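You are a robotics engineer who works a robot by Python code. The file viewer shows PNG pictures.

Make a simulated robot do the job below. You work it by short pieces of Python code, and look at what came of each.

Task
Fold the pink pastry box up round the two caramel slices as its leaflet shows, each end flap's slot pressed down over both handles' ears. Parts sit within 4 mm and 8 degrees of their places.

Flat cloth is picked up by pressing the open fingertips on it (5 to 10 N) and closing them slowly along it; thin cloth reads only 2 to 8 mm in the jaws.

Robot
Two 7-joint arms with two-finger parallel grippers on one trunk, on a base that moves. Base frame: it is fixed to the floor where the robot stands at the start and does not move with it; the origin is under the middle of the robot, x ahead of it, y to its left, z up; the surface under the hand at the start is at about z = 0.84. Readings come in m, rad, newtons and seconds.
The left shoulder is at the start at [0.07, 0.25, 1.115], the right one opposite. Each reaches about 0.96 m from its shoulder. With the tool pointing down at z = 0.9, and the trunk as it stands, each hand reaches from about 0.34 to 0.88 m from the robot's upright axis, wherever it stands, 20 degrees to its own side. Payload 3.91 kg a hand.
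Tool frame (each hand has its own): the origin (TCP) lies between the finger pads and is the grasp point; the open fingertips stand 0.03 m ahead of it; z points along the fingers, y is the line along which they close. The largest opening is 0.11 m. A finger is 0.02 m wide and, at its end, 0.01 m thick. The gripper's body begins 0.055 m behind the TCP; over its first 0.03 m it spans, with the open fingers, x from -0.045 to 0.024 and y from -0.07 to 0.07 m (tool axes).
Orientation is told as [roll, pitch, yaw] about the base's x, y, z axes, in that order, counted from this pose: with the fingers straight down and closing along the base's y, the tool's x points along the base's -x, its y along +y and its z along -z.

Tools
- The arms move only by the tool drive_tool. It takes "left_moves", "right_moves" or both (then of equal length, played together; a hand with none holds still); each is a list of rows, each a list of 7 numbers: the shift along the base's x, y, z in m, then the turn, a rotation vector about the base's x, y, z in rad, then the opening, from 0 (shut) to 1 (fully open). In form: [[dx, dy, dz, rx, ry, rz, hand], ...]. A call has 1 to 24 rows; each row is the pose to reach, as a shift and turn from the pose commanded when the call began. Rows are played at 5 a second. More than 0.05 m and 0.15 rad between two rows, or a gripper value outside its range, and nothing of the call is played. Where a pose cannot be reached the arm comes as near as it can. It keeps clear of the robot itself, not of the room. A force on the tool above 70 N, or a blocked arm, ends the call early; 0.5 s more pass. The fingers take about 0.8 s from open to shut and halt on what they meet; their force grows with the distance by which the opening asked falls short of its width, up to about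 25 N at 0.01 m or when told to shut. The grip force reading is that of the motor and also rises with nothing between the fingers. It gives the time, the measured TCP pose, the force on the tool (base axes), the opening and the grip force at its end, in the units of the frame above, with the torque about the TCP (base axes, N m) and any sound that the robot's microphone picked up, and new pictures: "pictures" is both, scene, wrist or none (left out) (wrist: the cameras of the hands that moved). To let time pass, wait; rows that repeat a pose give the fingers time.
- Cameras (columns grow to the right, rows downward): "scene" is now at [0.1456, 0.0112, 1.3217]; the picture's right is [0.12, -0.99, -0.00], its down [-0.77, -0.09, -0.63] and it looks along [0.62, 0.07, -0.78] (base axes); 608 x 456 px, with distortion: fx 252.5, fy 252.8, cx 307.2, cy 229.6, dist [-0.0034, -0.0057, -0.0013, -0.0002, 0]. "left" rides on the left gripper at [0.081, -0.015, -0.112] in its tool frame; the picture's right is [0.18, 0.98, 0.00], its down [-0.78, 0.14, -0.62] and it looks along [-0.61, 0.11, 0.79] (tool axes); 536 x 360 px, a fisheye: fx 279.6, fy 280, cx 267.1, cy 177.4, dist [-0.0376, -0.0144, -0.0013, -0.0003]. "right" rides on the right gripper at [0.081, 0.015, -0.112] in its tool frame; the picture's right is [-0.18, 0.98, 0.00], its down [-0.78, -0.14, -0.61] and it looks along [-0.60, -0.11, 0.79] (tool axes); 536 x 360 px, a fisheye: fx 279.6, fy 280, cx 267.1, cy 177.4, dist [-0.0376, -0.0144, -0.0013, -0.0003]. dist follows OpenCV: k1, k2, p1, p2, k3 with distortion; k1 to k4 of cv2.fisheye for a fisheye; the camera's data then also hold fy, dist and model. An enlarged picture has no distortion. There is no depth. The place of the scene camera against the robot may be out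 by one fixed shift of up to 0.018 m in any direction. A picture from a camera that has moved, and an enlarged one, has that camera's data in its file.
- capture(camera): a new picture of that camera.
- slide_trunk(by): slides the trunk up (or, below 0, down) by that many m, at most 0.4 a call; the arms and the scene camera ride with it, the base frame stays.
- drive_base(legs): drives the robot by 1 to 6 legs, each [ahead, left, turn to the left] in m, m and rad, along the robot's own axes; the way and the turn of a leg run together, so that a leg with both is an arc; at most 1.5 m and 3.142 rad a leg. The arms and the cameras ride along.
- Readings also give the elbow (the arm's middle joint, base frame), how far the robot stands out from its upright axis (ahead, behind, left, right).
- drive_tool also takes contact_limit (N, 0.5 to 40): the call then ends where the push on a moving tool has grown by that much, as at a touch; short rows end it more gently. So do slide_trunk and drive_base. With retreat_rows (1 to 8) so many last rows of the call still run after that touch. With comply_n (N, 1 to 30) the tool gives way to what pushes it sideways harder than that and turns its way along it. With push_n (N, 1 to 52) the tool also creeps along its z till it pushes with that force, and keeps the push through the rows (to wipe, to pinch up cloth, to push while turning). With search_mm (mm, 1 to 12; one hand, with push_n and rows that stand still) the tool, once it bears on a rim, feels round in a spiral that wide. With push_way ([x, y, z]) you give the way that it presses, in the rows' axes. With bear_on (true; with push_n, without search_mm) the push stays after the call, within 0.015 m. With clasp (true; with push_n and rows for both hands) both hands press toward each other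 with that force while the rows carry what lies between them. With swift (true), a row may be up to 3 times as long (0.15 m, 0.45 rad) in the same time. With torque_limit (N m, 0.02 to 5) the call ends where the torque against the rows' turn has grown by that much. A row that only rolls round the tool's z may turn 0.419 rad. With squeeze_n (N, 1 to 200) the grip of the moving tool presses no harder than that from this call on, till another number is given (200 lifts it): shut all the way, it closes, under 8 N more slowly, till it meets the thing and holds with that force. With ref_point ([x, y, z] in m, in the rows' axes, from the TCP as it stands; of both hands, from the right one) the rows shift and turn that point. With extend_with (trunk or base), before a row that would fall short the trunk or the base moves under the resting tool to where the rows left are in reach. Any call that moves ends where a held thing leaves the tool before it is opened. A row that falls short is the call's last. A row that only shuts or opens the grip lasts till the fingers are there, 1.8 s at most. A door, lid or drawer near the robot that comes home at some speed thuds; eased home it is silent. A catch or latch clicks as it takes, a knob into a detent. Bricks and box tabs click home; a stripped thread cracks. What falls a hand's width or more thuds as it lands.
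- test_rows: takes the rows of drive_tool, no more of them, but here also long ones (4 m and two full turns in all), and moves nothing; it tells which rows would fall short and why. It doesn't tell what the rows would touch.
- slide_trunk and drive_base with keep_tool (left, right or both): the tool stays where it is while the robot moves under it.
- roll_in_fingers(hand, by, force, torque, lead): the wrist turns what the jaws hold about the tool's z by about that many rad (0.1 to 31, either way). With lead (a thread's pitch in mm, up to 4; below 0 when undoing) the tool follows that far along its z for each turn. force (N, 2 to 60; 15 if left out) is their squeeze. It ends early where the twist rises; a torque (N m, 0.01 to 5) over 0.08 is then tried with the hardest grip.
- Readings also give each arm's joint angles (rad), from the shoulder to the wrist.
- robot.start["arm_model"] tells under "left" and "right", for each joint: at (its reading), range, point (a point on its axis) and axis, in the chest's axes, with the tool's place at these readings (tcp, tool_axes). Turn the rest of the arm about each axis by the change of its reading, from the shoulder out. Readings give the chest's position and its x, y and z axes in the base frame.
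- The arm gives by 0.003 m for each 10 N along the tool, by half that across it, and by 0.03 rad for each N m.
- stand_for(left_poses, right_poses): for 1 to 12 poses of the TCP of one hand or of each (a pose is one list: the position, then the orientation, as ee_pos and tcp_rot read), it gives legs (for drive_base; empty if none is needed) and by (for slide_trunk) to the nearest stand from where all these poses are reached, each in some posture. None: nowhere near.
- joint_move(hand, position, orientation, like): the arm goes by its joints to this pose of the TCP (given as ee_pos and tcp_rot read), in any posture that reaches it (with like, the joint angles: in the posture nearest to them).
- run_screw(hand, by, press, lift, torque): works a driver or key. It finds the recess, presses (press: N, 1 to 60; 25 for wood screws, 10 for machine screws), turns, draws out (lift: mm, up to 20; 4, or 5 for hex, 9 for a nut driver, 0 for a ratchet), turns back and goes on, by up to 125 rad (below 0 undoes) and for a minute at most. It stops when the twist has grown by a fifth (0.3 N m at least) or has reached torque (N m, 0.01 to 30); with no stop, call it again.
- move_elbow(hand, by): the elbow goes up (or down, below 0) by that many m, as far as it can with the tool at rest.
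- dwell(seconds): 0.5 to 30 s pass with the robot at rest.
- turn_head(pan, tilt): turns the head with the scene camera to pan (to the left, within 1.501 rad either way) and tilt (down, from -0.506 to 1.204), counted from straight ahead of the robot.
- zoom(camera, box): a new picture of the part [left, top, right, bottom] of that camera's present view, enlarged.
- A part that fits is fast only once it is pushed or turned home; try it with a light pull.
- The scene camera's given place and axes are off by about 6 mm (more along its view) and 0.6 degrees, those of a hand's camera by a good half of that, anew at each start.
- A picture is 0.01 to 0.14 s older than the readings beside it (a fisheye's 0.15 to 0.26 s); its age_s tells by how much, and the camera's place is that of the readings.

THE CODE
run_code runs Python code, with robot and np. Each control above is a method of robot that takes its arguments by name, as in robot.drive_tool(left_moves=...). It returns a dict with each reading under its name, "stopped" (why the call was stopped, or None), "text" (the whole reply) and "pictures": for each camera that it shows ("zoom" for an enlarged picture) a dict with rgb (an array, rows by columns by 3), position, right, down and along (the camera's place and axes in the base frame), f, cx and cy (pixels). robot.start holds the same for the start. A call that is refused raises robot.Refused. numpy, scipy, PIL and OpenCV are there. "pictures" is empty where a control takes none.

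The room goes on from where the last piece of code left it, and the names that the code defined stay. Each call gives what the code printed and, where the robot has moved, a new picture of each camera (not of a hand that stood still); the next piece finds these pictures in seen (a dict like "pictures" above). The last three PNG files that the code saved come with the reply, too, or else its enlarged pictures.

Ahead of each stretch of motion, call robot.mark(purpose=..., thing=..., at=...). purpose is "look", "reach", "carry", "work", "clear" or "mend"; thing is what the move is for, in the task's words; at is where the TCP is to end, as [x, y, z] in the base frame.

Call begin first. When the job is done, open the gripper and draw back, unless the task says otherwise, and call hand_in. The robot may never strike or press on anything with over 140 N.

Request:
begin()

```text
The code runs in /workdir/runs/start0.
time: 0.0
left_ee_pos: [0.5141, 0.2503, 1.1151]
left_tcp_rot: [-0.003, 0.003, 0.0]
left_contact_force: [0.5, -0.1, 0.1]
left_wrist_torque: [0.03, 0.0, -0.01]
left_grip_width: 0.1099
left_finger_force: 0.1
left_joint angles: [1.649, 0.853, -1.14, 1.904, 1.794, -2.011, 1.112]
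left_elbow: [0.3434, 0.5389, 1.144]
right_ee_pos: [0.3981, -0.1458, 1.1489]
right_tcp_rot: [0.0, 0.0, 0.0]
right_contact_force: [-0.3, 0.3, -0.2]
right_wrist_torque: [0.0, -0.03, 0.05]
right_grip_width: 0.1101
right_finger_force: 0.1
right_joint angles: [1.726, 0.651, -1.042, 2.135, -1.101, 2.009, -1.518]
right_elbow: [0.3926, -0.48, 1.1779]
trunk travel left (down, up): [-0.55, 0.39]
robot x, y, heading: [-0.002, -0.0003, -0.002]
stands out: [0.568, 0.29, 0.622, 0.56]
chest position: [0.0035, 0.0007, 1.1149]
chest axes: [[1.0, 0.0, -0.0037], [0.0, 1.0, -0.0004], [0.0037, 0.0004, 1.0]]
head pan, tilt: [0.119, 0.887]
at 0 s; pictures: scene, right, left
```

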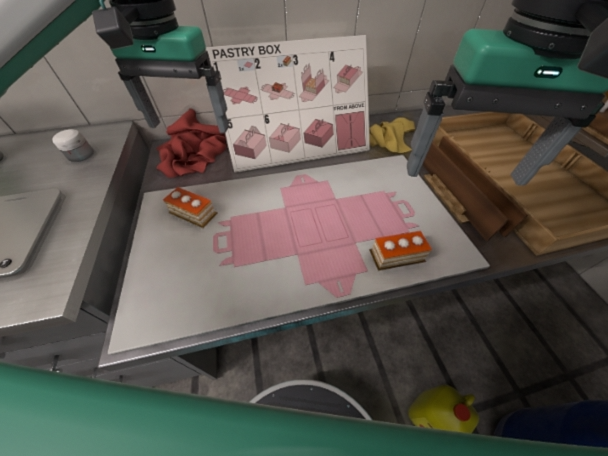

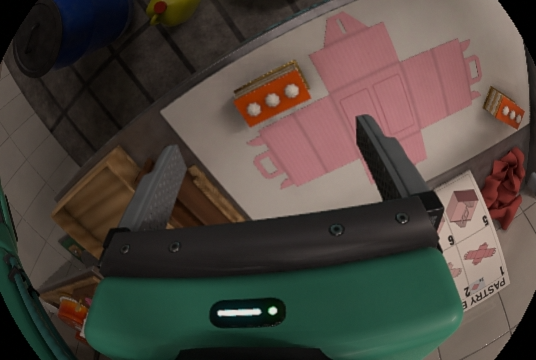

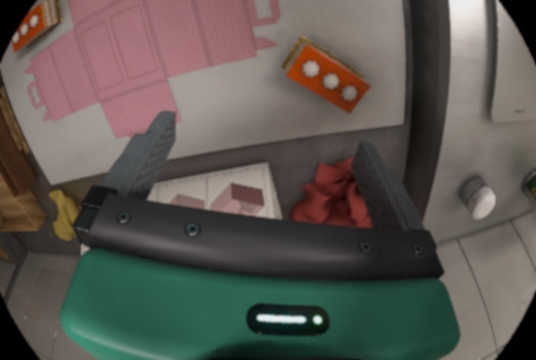

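```python
from PIL import Image
import os
print(robot.start.keys())
def save(p,name):
    Image.fromarray(p['rgb']).save(name)
r=robot.zoom(camera='scene',box=[200,25,380,180])
print(r['text']); z1=r['pictures']['zoom']; save(z1,'leaf.png')
r=robot.zoom(camera='scene',box=[200,160,440,310])
z2=r['pictures']['zoom']; save(z2,'blank.png')
print({k:v for k,v in z2.items() if k!='rgb'}, z2['rgb'].shape)
```

```text
dict_keys(['stopped', 'text', 'time', 'left_ee_pos', 'left_tcp_rot', 'left_contact_force', 'left_wrist_torque', 'left_grip_width', 'left_finger_force', 'left_joint angles', 'left_elbow', 'right_ee_pos', 'right_tcp_rot', 'right_contact_force', 'right_wrist_torque', 'right_grip_width', 'right_finger_force', 'right_joint angles', 'right_elbow', 'trunk travel left (down, up)', 'robot x, y, heading', 'stands out', 'chest position', 'chest axes', 'head pan, tilt', 'pictures', 'arm_model'])
2.92 times; it has an f, cx and cy of its own
{'position': array([0.1456, 0.0112, 1.3217]), 'right': array([ 1.18e-01, -9.93e-01, -1.00e-04]), 'down': array([-0.772 , -0.0917, -0.629 ]), 'along': array([ 0.6246,  0.0743, -0.7774]), 'f': 637.9, 'cx': 271.3, 'cy': 212.9, 'age_s': 0.029} (454, 608, 3)
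at 0 s; pictures: leaf.png, blank.png
```

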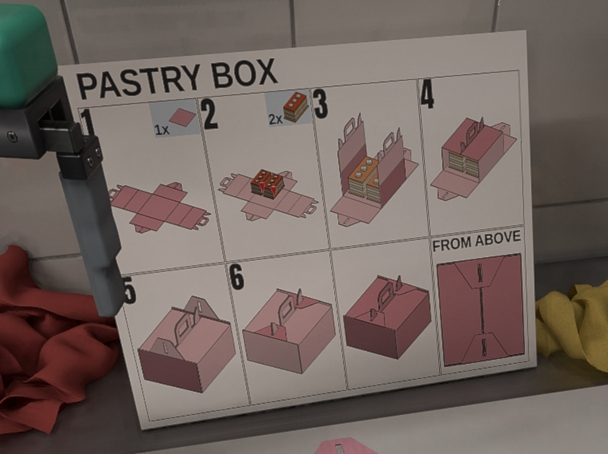

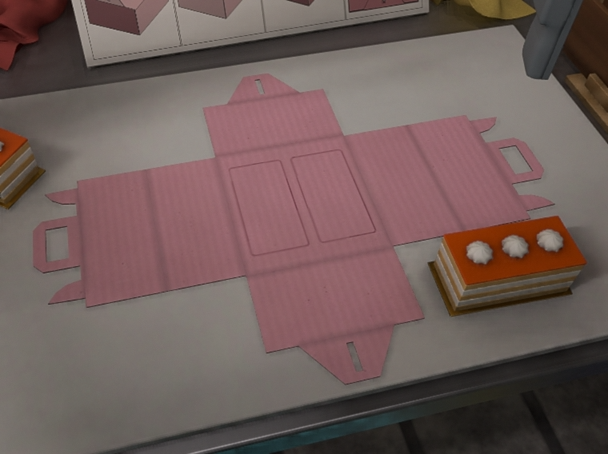

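```python
def zz(cam,box,name,scale=1):
    r=robot.zoom(camera=cam,box=box); p=r['pictures']['zoom']
    im=Image.fromarray(p['rgb'])
    if scale!=1: im=im.resize((int(im.width*scale),int(im.height*scale)),Image.LANCZOS)
    im.save(name); return p
a=zz('scene',[290,45,370,115],'a.png',2)
b=zz('scene',[225,110,305,175],'b.png',2)
c=zz('scene',[295,100,375,165],'c.png',2)
```

```text
at 0 s; pictures: a.png, b.png, c.png
```

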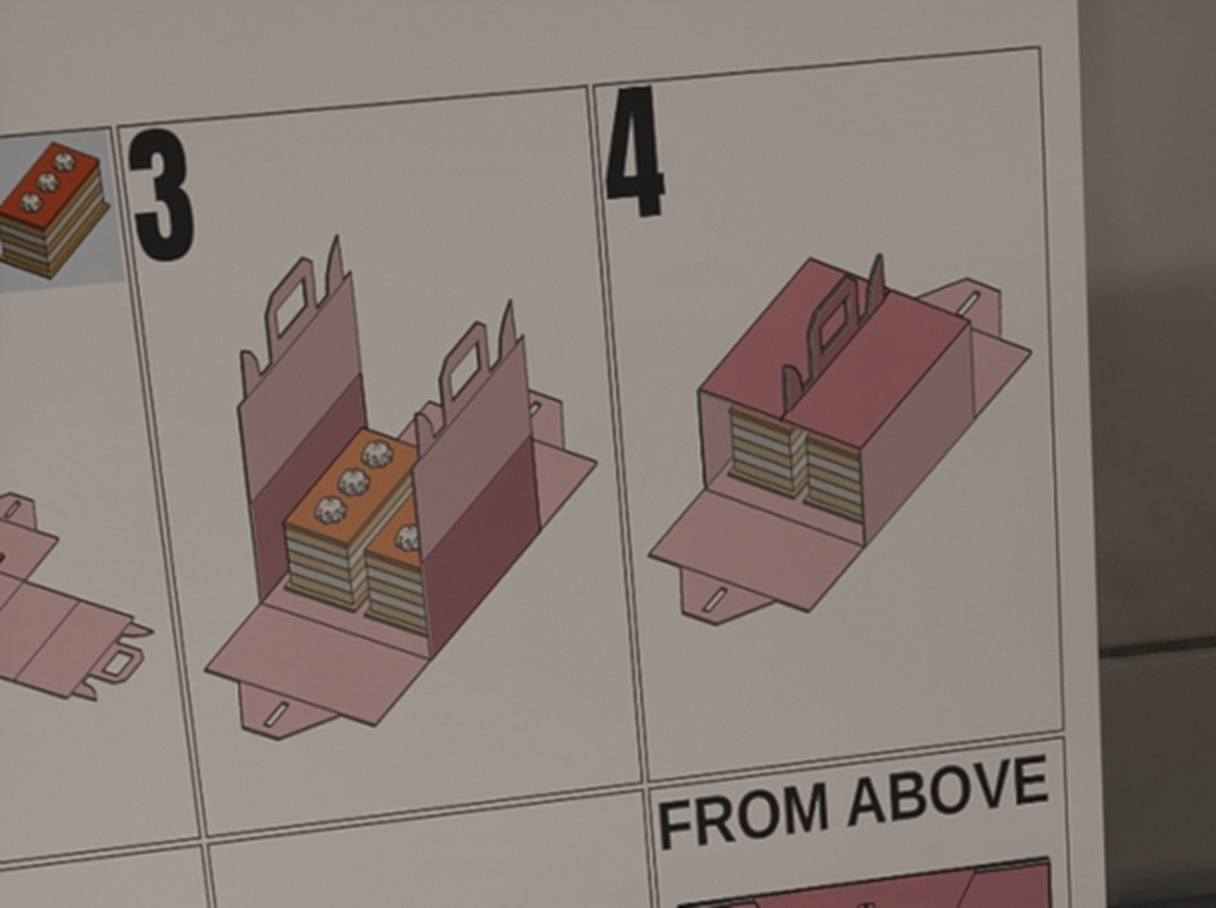

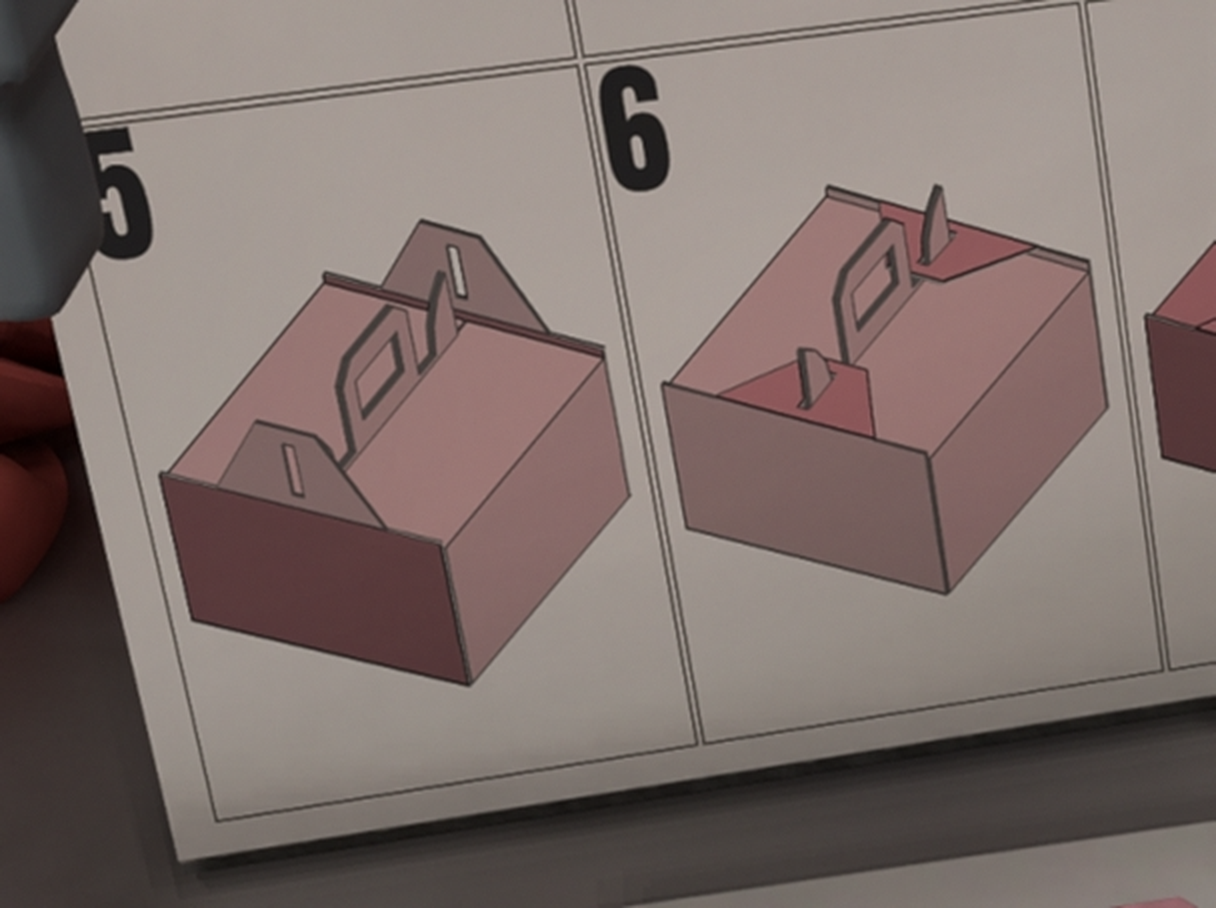

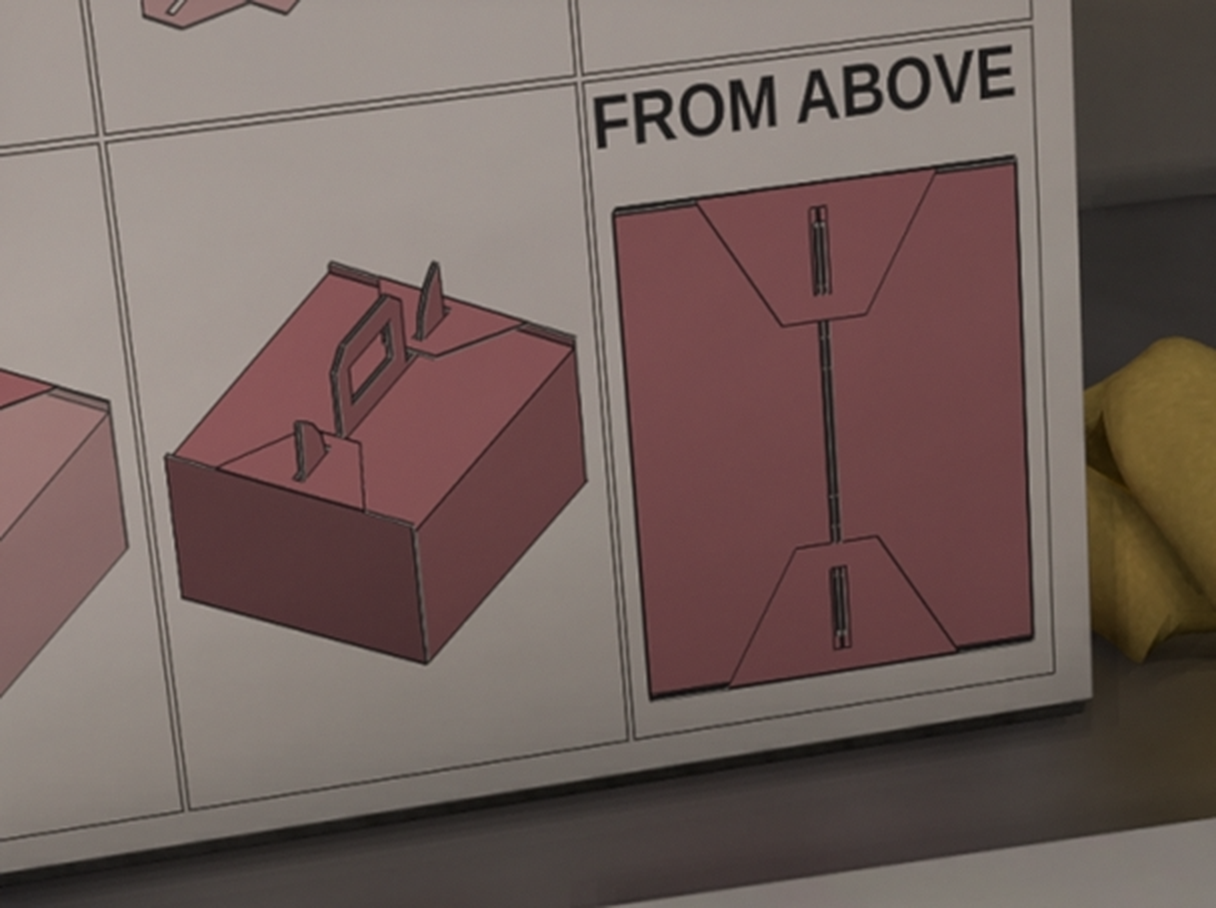

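```python
a=zz('scene',[220,50,300,115],'a.png',2)
b=zz('scene',[205,195,305,275],'b.png',2)
c=zz('scene',[340,180,440,275],'c.png',2)
```

```text
at 0 s; pictures: a.png, b.png, c.png
```

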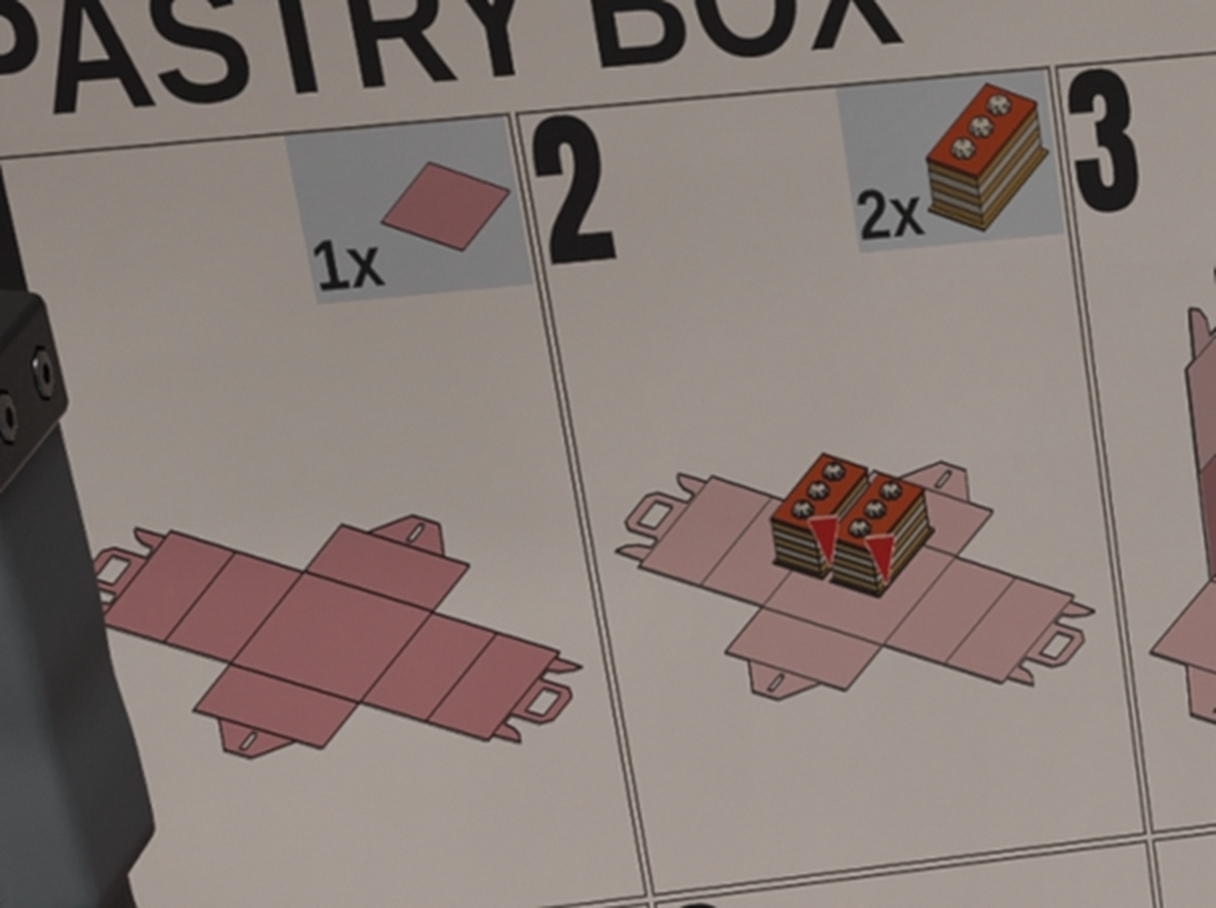

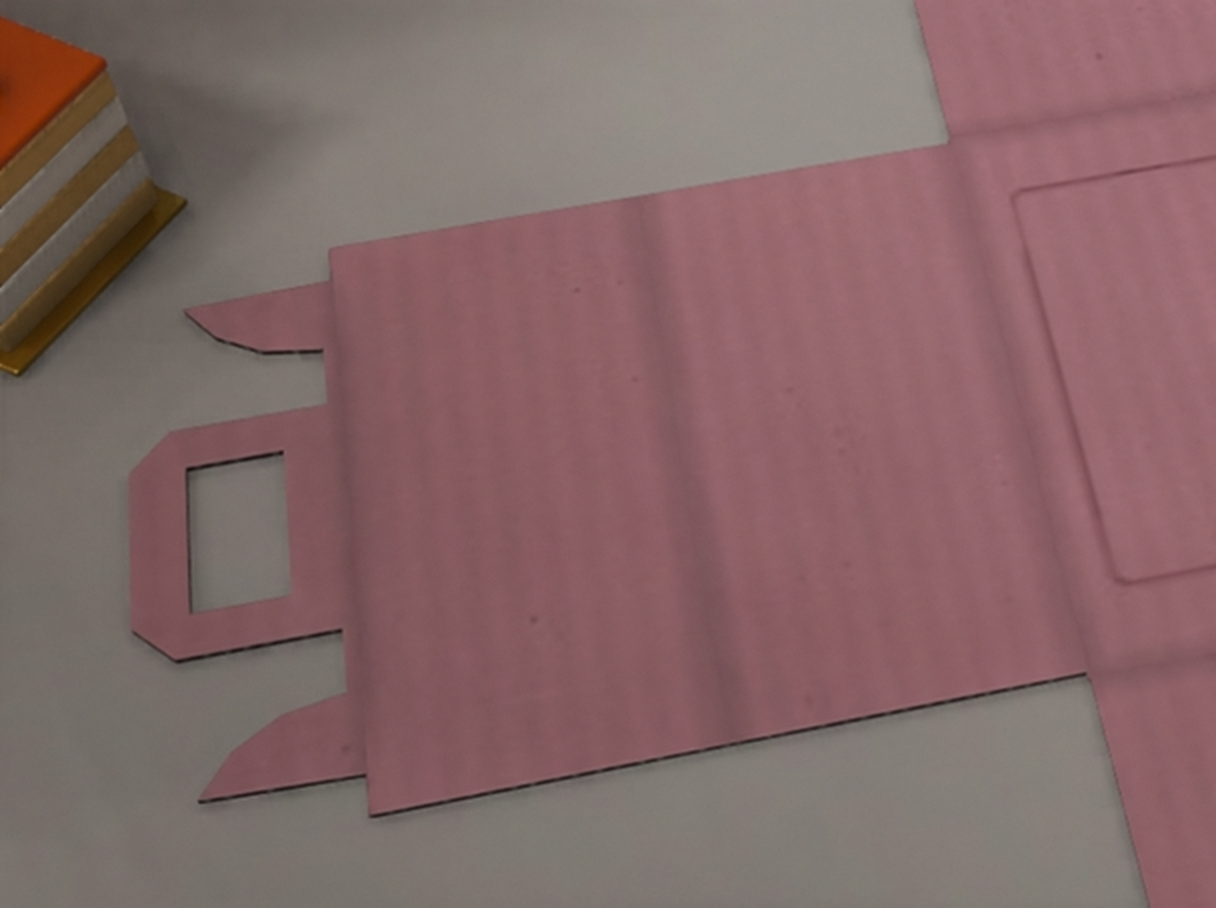

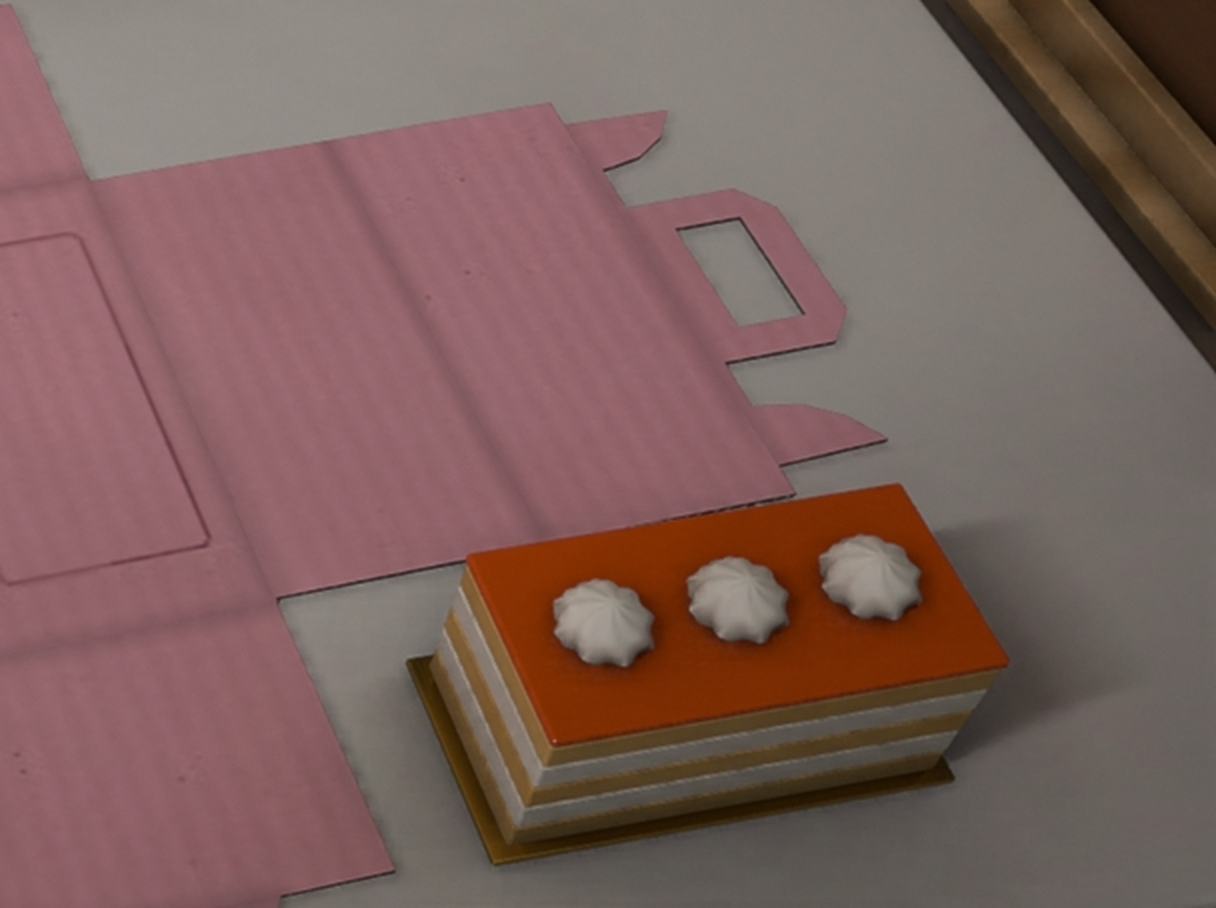

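```python
import cv2
from PIL import ImageDraw
for k,p in robot.start['pictures'].items():
    print(k,{a:b for a,b in p.items() if a!='rgb'})
DIST={'scene':[-0.0034,-0.0057,-0.0013,-0.0002,0],'fish':[-0.0376,-0.0144,-0.0013,-0.0003]}
def proj(p,P):
    P=np.asarray(P,float); d=P-np.array(p['position'])
    x=d@np.array(p['right']); y=d@np.array(p['down']); z=d@np.array(p['along'])
    f=p['f']; fy=p.get('fy',f); dist=p.get('dist'); model=p.get('model')
    if dist is None:
        return np.stack([f*x/z+p['cx'],fy*y/z+p['cy']],-1)
    if len(dist)==4:
        r=np.hypot(x,y); th=np.arctan2(r,z); t2=th*th
        td=th*(1+dist[0]*t2+dist[1]*t2**2+dist[2]*t2**3+dist[3]*t2**4)
        s=td/np.maximum(r,1e-9)
        return np.stack([f*x*s+p['cx'],fy*y*s+p['cy']],-1)
    a=x/z;b=y/z;r2=a*a+b*b;k1,k2,p1,p2,k3=dist
    R=1+k1*r2+k2*r2**2+k3*r2**3
    return np.stack([f*(a*R+2*p1*a*b+p2*(r2+2*a*a))+p['cx'],fy*(b*R+p1*(r2+2*b*b)+2*p2*a*b)+p['cy']],-1)
def ray(p,u,v):
    f=p['f']; fy=p.get('fy',f); dist=p.get('dist')
    K=np.array([[f,0,p['cx']],[0,fy,p['cy']],[0,0,1.]])
    pt=np.array([[[u,v]]],float)
    if dist is None: a,b=(u-p['cx'])/f,(v-p['cy'])/fy
    elif len(dist)==4: a,b=cv2.fisheye.undistortPoints(pt,K,np.array(dist,float))[0,0]
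    else: a,b=cv2.undistortPoints(pt,K,np.array(dist,float))[0,0]
    d=a*np.array(p['right'])+b*np.array(p['down'])+np.array(p['along'])
    return np.array(p['position']),d/np.linalg.norm(d)
def onz(p,u,v,z):
    o,d=ray(p,u,v); return o+d*(z-o[2])/d[2]
def tri(*obs):
    A=np.zeros((3,3));B=np.zeros(3);rs=[]
    for p,u,v in obs:
        o,d=ray(p,u,v);M=np.eye(3)-np.outer(d,d);A+=M;B+=M@o;rs.append((o,M))
    X=np.linalg.solve(A,B)
    return X,[round(float(np.linalg.norm(M@(X-o))),4) for o,M in rs]
def topdown(p,z,xr=(0.25,0.75),yr=(-0.3,0.5),res=0.0007,grid=0.05):
    xs=np.arange(xr[1],xr[0],-res); ys=np.arange(yr[1],yr[0],-res)
    X,Y=np.meshgrid(xs,ys,indexing='ij')
    uv=proj(p,np.stack([X,Y,np.full_like(X,z)],-1)).astype(np.float32)
    im=cv2.remap(p['rgb'],uv[...,0],uv[...,1],cv2.INTER_CUBIC)
    im=Image.fromarray(im); dr=ImageDraw.Draw(im)
    if grid:
        for x in np.arange(np.ceil(xr[0]/grid)*grid,xr[1],grid):
            r=(xr[1]-x)/res; dr.line([(0,r),(im.width,r)],fill=(0,255,255),width=1); dr.text((2,r),'%.2f'%x,fill=(255,255,0))
        for y in np.arange(np.ceil(yr[0]/grid)*grid,yr[1],grid):
            c=(yr[1]-y)/res; dr.line([(c,0),(c,im.height)],fill=(0,255,255),width=1); dr.text((c+2,2),'%.2f'%y,fill=(255,255,0))
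    return im
S=robot.start['pictures']
topdown(S['scene'],0.84).save('a.png');topdown(S['left'],0.84).save('b.png');topdown(S['right'],0.84).save('c.png')
```

```text
scene {'position': array([0.1456, 0.0112, 1.3217]), 'right': array([ 1.18e-01, -9.93e-01, -1.00e-04]), 'down': array([-0.772 , -0.0917, -0.629 ]), 'along': array([ 0.6246,  0.0743, -0.7774]), 'f': 252.5, 'cx': 307.2, 'cy': 229.6, 'fy': 252.8, 'dist': array([-0.0034, -0.0057, -0.0013, -0.0002,  0.    ]), 'model': 'radial', 'age_s': 0.029}
right {'position': array([ 0.3171, -0.1319,  1.2618]), 'right': array([0.1777, 0.9841, 0.    ]), 'down': array([ 0.7767, -0.1403,  0.6139]), 'along': array([ 0.6042, -0.109 , -0.7894]), 'f': 279.6, 'cx': 267.1, 'cy': 177.4, 'fy': 280.0, 'dist': array([-0.0376, -0.0144, -0.0013, -0.0003]), 'model': 'fisheye', 'age_s': 0.198}
left {'position': array([0.4344, 0.2356, 1.2275]), 'right': array([-0.1794,  0.9838, -0.001 ]), 'down': array([0.7768, 0.1423, 0.6135]), 'along': array([ 0.6036,  0.1094, -0.7898]), 'f': 279.6, 'cx': 267.1, 'cy': 177.4, 'fy': 280.0, 'dist': array([-0.0376, -0.0144, -0.0013, -0.0003]), 'model': 'fisheye', 'age_s': 0.261}
at 0 s; pictures: a.png, b.png, c.png
```

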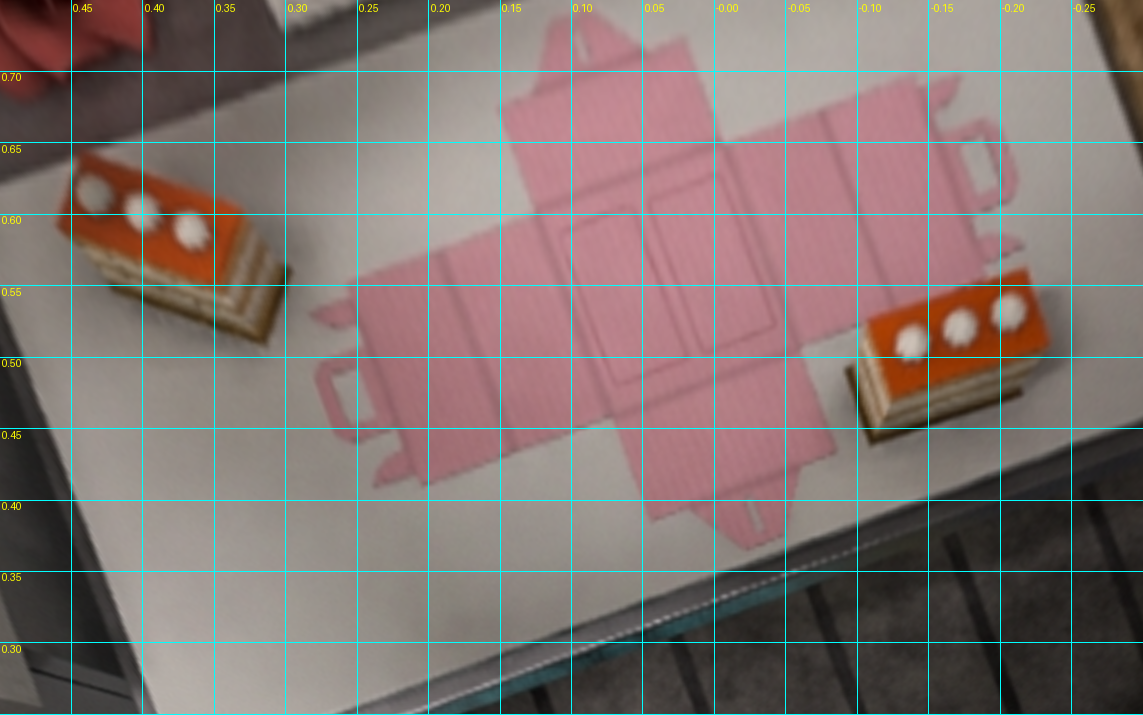

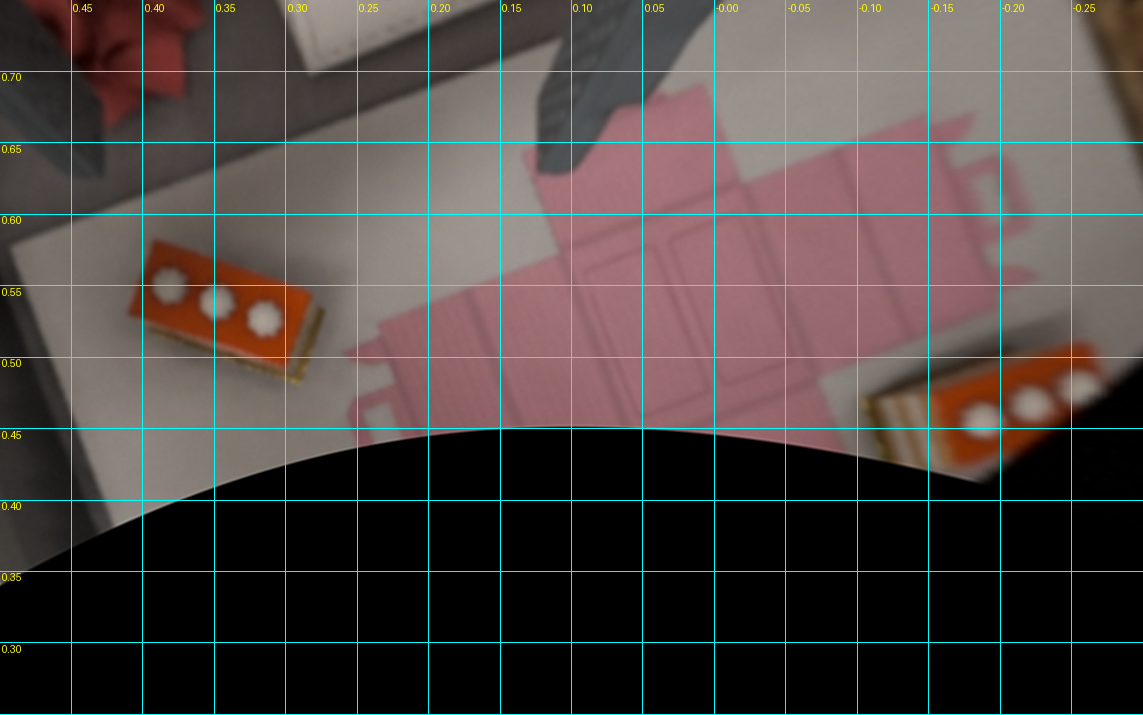

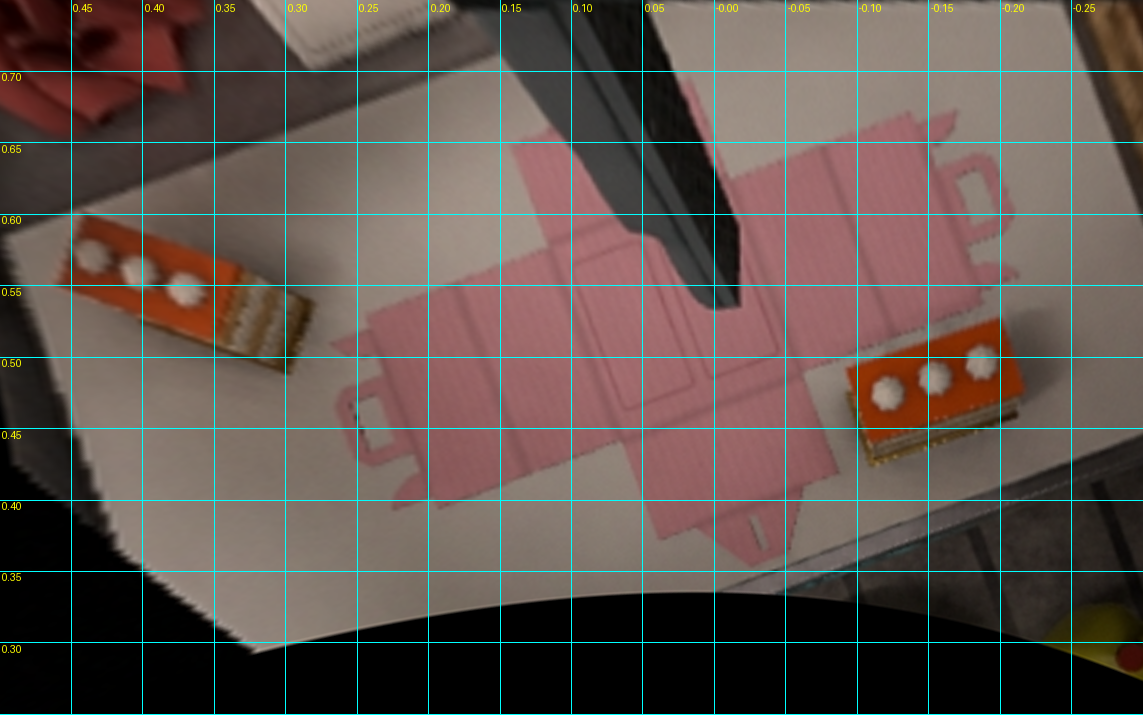

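```python
def zs(cam,boxes):
    return [robot.zoom(camera=cam,box=b)['pictures']['zoom'] for b in boxes]
def mosaic(ps,z,c,ang,ur,vr,res=0.0004):
    # frame: u along ang direction (up in image), v to left
    us=np.arange(ur[1],ur[0],-res); vs=np.arange(vr[1],vr[0],-res)
    U,V=np.meshgrid(us,vs,indexing='ij')
    X=c[0]+U*np.cos(ang)-V*np.sin(ang); Y=c[1]+U*np.sin(ang)+V*np.cos(ang)
    P=np.stack([X,Y,np.full_like(X,z)],-1)
    out=np.zeros(X.shape+(3,),np.uint8); best=np.full(X.shape,-1.)
    for p in ps:
        uv=proj(p,P).astype(np.float32); h,w=p['rgb'].shape[:2]
        m=np.minimum(np.minimum(uv[...,0],w-1-uv[...,0]),np.minimum(uv[...,1],h-1-uv[...,1]))
        m[((P-p['position'])@p['along'])<=0]=-5
        im=cv2.remap(p['rgb'],uv[...,0],uv[...,1],cv2.INTER_CUBIC)
        k=m>np.maximum(best,0); out[k]=im[k]; best[k]=m[k]
    return out
ZS=zs('scene',[[x,y,x+100,y+75] for x in (150,220,290,360) for y in (165,205,240)])
ZR=zs('right',[[x,y,x+110,y+74] for x in (225,295,365,425) for y in (0,45,90,135)])
ZL=zs('left',[[x,y,x+110,y+74] for x in (0,70,140,210,280) for y in (0,40,80)])
for n,Z in zip('abc',(ZS,ZL,ZR)):
    Image.fromarray(mosaic(Z,0.84,(0.535,0.03),0.34,(-0.22,0.22),(-0.3,0.4),0.0005)).save(n+'.png')
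```

```text
at 0 s; pictures: a.png, b.png, c.png
```

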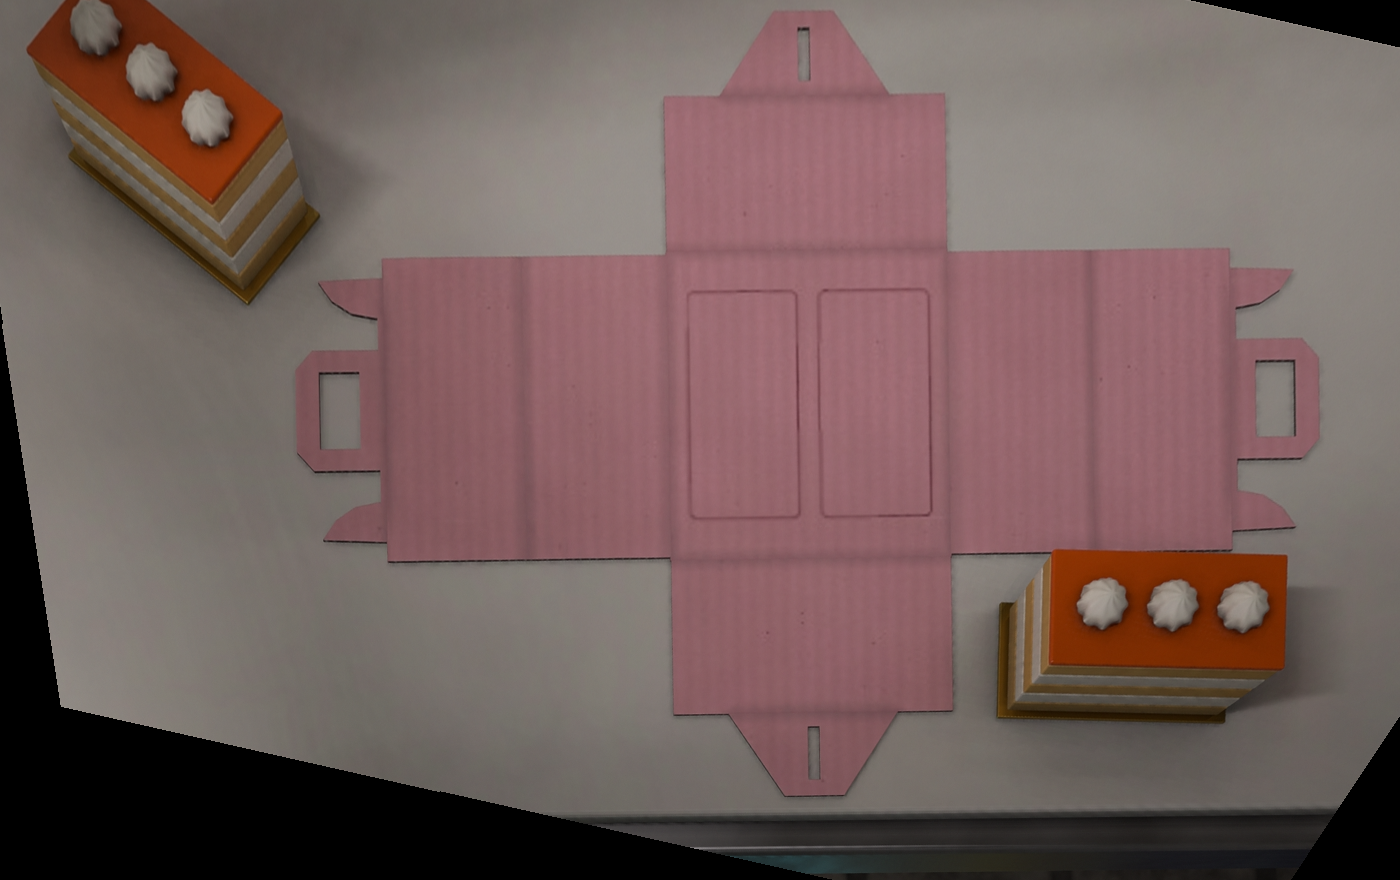

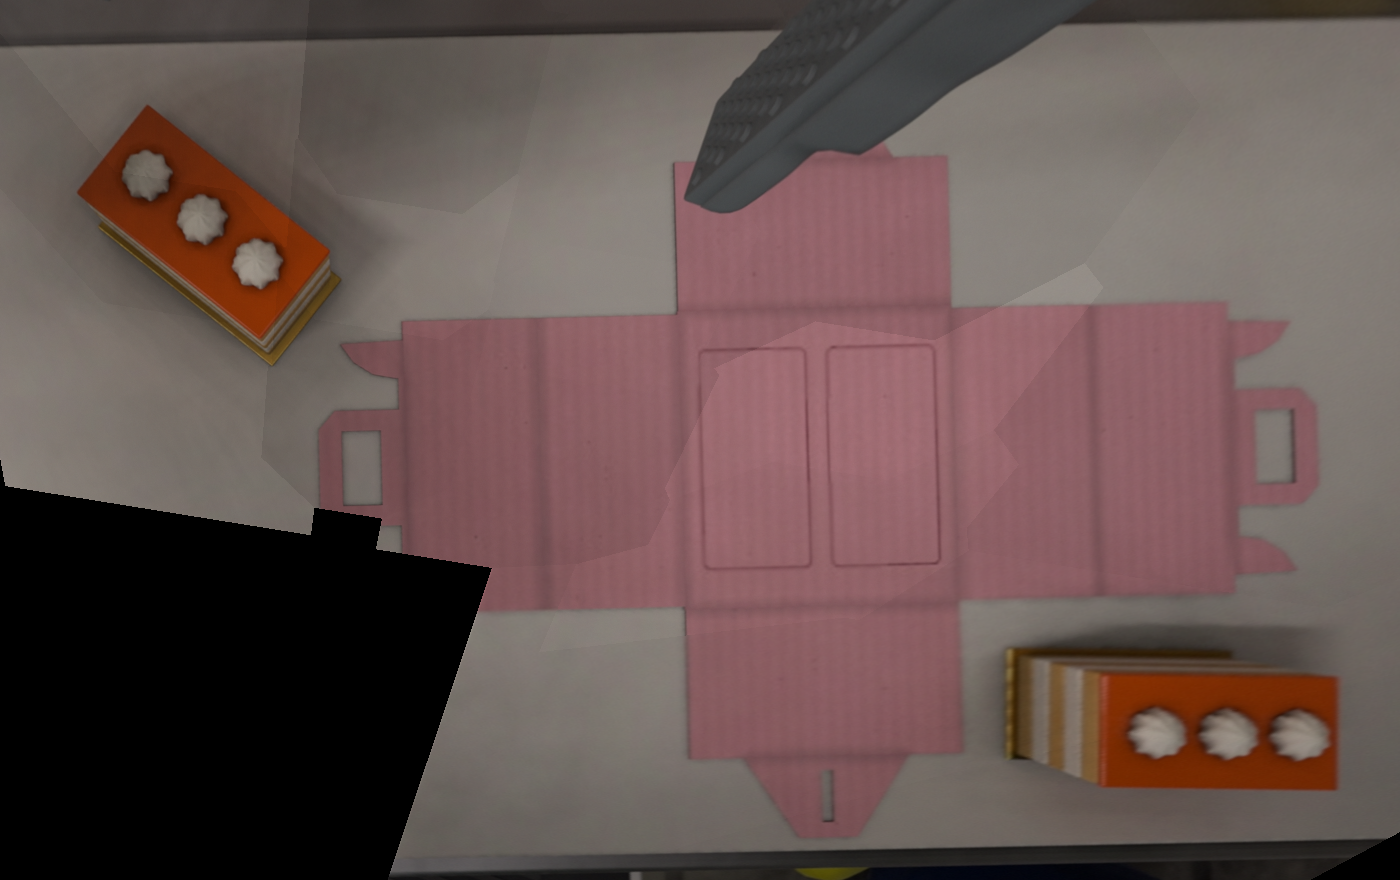

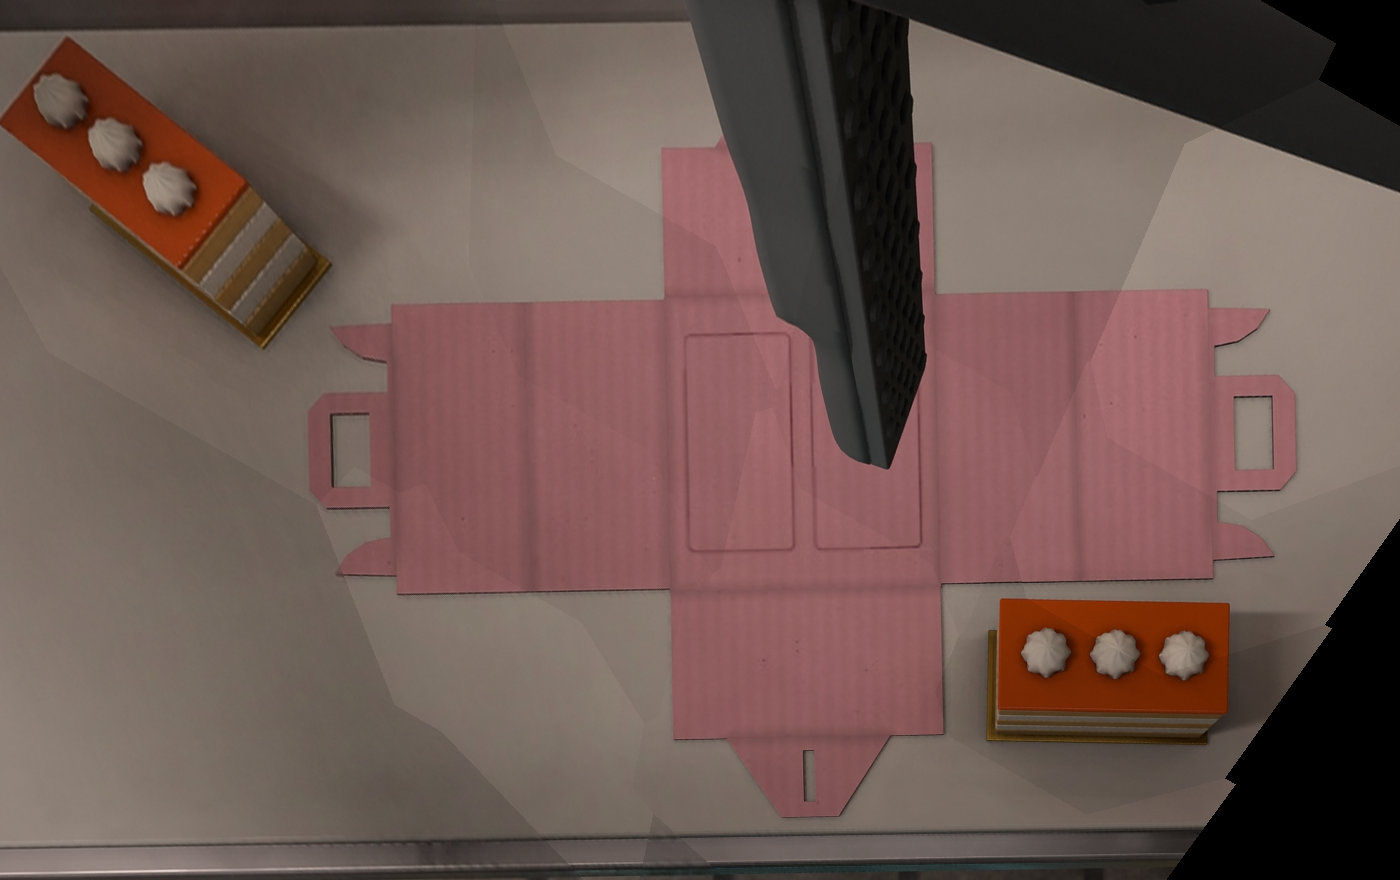

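```python
from scipy.optimize import least_squares
from scipy.spatial.transform import Rotation as Rot
def m2w(px,py,z=0.84,c=(0.535,0.03),ang=0.34,ur=(-0.22,0.22),vr=(-0.3,0.4),res=0.0005):
    U=ur[1]-py*res;V=vr[1]-px*res
    return np.array([c[0]+U*np.cos(ang)-V*np.sin(ang),c[1]+U*np.sin(ang)+V*np.cos(ang),z])
C={'fwl':[(664,97),(674,162),(662,148)],'fwr':[(945,93),(948,156),(932,143)],
'ffl':[(666,254),(677,314),(664,299)],'ffr':[(947,251),(951,307),(936,294)],
'fnl':[(670,558),(685,606),(669,589)],'fnr':[(951,554),(960,600),(941,583)],
'nwl':[(674,715),(689,758),(674,739)],'nwr':[(952,711),(963,752),(943,734)],
'lrf':[(382,259),(402,321),(392,305)],'lrn':[(388,561),None,(398,594)],
'rrf':[(1229,248),(1227,302),(1208,289)],'rrn':[(1231,549),(1234,593),(1213,578)],
'ntl':[(785,796),(799,837),(781,817)],'ntr':[(846,795),(858,836),(839,816)],
'sL1':[(212,203),(264,339),(183,267)],'sL2':[(283,116),(329,251),(247,184)],'sL3':[None,(148,105),(67,37)],'sL4':[(27,49),(78,192),(0,122)],
'sR1':[(1053,550),(1103,674),(1001,599)],'sR2':[(1287,555),(1337,677),(1229,603)],'sR3':[(1284,668),(1336,789),(1227,713)],'sR4':[(1049,665),(1103,785),(998,709)]}
cams=[S['scene'],S['left'],S['right']]
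names=list(C)
def resid(x,ret=False):
    r=[];zt=x[18];zs_=x[19];pts={}
    for i in range(3):
        r+=list(x[6*i:6*i+3]/(0.011 if i==0 else 0.003)); r+=list(x[6*i+3:6*i+6]/(0.008 if i==0 else 0.005))
    r.append((zt-0.841)/0.01)
    for n in names:
        z=zs_ if n[0]=='s' else zt; Ps=[]
        for i,q in enumerate(C[n]):
            if q is None: continue
            o=cams[i]['position']; d=m2w(*q)-o
            d=Rot.from_rotvec(x[6*i+3:6*i+6]).apply(d); o=o+x[6*i:6*i+3]
            Ps.append(o+d*(z-o[2])/d[2])
        Ps=np.array(Ps);m=Ps.mean(0);pts[n]=m
        r+=list(((Ps-m)[:,:2]/0.0005).ravel())
    return pts if ret else np.array(r)
x0=np.zeros(20);x0[18]=0.84;x0[19]=0.89
sol=least_squares(resid,x0);print(sol.x.round(4).reshape(-1)[:18].reshape(3,6),sol.x[18:],np.sqrt(np.mean(sol.fun[19:]**2)))
print(np.sqrt(np.diag(np.linalg.inv(sol.jac.T@sol.jac))).round(4))
pts=resid(sol.x,True)
BA0=sol.x.copy()
ctr=np.mean([pts[k] for k in('ffl','ffr','fnl','fnr')],0)
vv=pts['lrf']+pts['lrn']-pts['rrf']-pts['rrn'];ang=np.arctan2(vv[1],vv[0])-np.pi/2
print(ctr,ang)
for n in names:
    d=pts[n]-ctr;print(n,pts[n].round(4),np.round([d[0]*np.cos(ang)+d[1]*np.sin(ang),-d[0]*np.sin(ang)+d[1]*np.cos(ang)],4))
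print(robot.start['arm_model'])
```

```text
[[ 0.0021 -0.003  -0.0132 -0.0071  0.009   0.0038]
 [ 0.0006  0.0001 -0.0015  0.0031 -0.0034 -0.0026]
 [-0.0008  0.0001  0.0017 -0.0001  0.0019  0.0017]] [0.84945052 0.89258495] 0.47533108005626307
[0.0031 0.0025 0.0024 0.002  0.0021 0.0033 0.0023 0.0028 0.0022 0.0022
 0.002  0.0032 0.0023 0.0028 0.0022 0.0019 0.0023 0.0031 0.0044 0.004 ]
[0.52879301 0.02596404 0.84945052] 0.3604919761414238
fwl [0.6409 0.139  0.8495] [0.1447 0.0662]
fwr [0.6876 0.0148 0.8495] [ 0.1447 -0.0665]
ffl [0.5718 0.1133 0.8495] [0.0711 0.0665]
ffr [ 0.6187 -0.0112  0.8495] [ 0.071  -0.0665]
fnl [0.4388 0.0633 0.8495] [-0.0711  0.0666]
fnr [ 0.4859 -0.0615  0.8495] [-0.071  -0.0667]
nwl [0.37   0.0367 0.8495] [-0.1448  0.066 ]
nwr [ 0.4166 -0.0871  0.8495] [-0.1449 -0.0662]
lrf [0.5243 0.2382 0.8495] [0.0706 0.2002]
lrn [0.392  0.1881 0.8495] [-0.0708  0.1999]
rrf [ 0.6654 -0.1363  0.8495] [ 0.0706 -0.2   ]
rrn [ 0.533  -0.1858  0.8495] [-0.0707 -0.1997]
ntl [ 0.3517 -0.0259  0.8495] [-0.184  0.014]
ntr [ 0.3617 -0.0527  0.8495] [-0.1841 -0.0147]
sL1 [0.4871 0.292  0.8926] [0.0548 0.2636]
sL2 [0.5316 0.2771 0.8926] [0.0912 0.234 ]
sL3 [0.5657 0.3728 0.8926] [0.1568 0.3115]
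sL4 [0.5206 0.3883 0.8926] [0.1202 0.342 ]
sR1 [ 0.4705 -0.0957  0.8926] [-0.0975 -0.0933]
sR2 [ 0.5025 -0.1909  0.8926] [-0.1011 -0.1936]
sR3 [ 0.4568 -0.2062  0.8926] [-0.1492 -0.1919]
sR4 [ 0.4246 -0.111   0.8926] [-0.1458 -0.0914]
{'left': {'at': [1.64864, 0.85364, -1.13987, 1.90503, 1.79367, -2.01079, 1.1123], 'range': [[-1.15192, 2.96706], [-0.40143, 2.56563], [-2.56563, 2.56563], [0.03491, 2.51327], [-2.86234, 2.86234], [-2.00713, 2.00713], [-3.00197, 3.00197]], 'point': [[0.0659, 0.174, 0.0006], [0.0659, 0.2496, 0.0007], [0.1445, 0.34, 0.0071], [0.3409, 0.5391, 0.0316], [0.4046, 0.4533, 0.0864], [0.5047, 0.2492, 0.1941], [0.505, 0.2492, 0.1391]], 'axis': [[0.0, -1.0, -0.0004], [-0.0815, -0.0004, 0.9967], [-0.6551, -0.7536, -0.0538], [0.3877, -0.2742, -0.88], [-0.3977, 0.8115, -0.4281], [-0.8967, -0.4427, -0.006], [-0.0065, -0.0005, 1.0]], 'slides': [False, False, False, False, False, False, False], 'tcp': [0.5059, 0.2493, 0.0041], 'tool_axes': [[-1.0, -0.0001, -0.0065], [-0.0001, 1.0, 0.0005], [0.0065, 0.0005, -1.0]]}, 'right': {'at': [1.72543, 0.65031, -1.04214, 2.13436, -1.10043, 2.00887, -1.51791], 'range': [[-1.15192, 2.96706], [-0.40143, 2.56563], [-2.56563, 2.56563], [0.03491, 2.51327], [-2.86234, 2.86234], [-2.00713, 2.00713], [-3.00197, 3.00197]], 'point': [[0.0659, -0.1748, 0.0005], [0.0659, -0.2504, 0.0005], [0.1602, -0.3231, 0.0155], [0.389, -0.4788, 0.0622], [0.4009, -0.3747, 0.1208], [0.3881, -0.1472, 0.2275], [0.3885, -0.1472, 0.1725]], 'axis': [[0.0, -1.0, -0.0004], [0.1577, 0.0004, -0.9875], [0.786, -0.6055, 0.1253], [-0.4378, -0.4018, 0.8043], [-0.0508, 0.9042, 0.424], [-0.9986, -0.053, -0.0066], [0.0066, 0.0002, -1.0]], 'slides': [False, False, False, False, False, False, False], 'tcp': [0.3894, -0.1471, 0.0375], 'tool_axes': [[-1.0, -0.0001, -0.0066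], [-0.0001, 1.0, 0.0002], [0.0066, 0.0002, -1.0]]}}
at 0 s; pictures: none, as the robot has not moved
```

```python
a=zz('scene',[385,90,485,190],'a.png',2)
b=zz('right',[330,100,430,190],'b.png',2)
c=zz('scene',[310,262,370,305],'c.png',2)
```

```text
at 0 s; pictures: a.png, b.png, c.png
```

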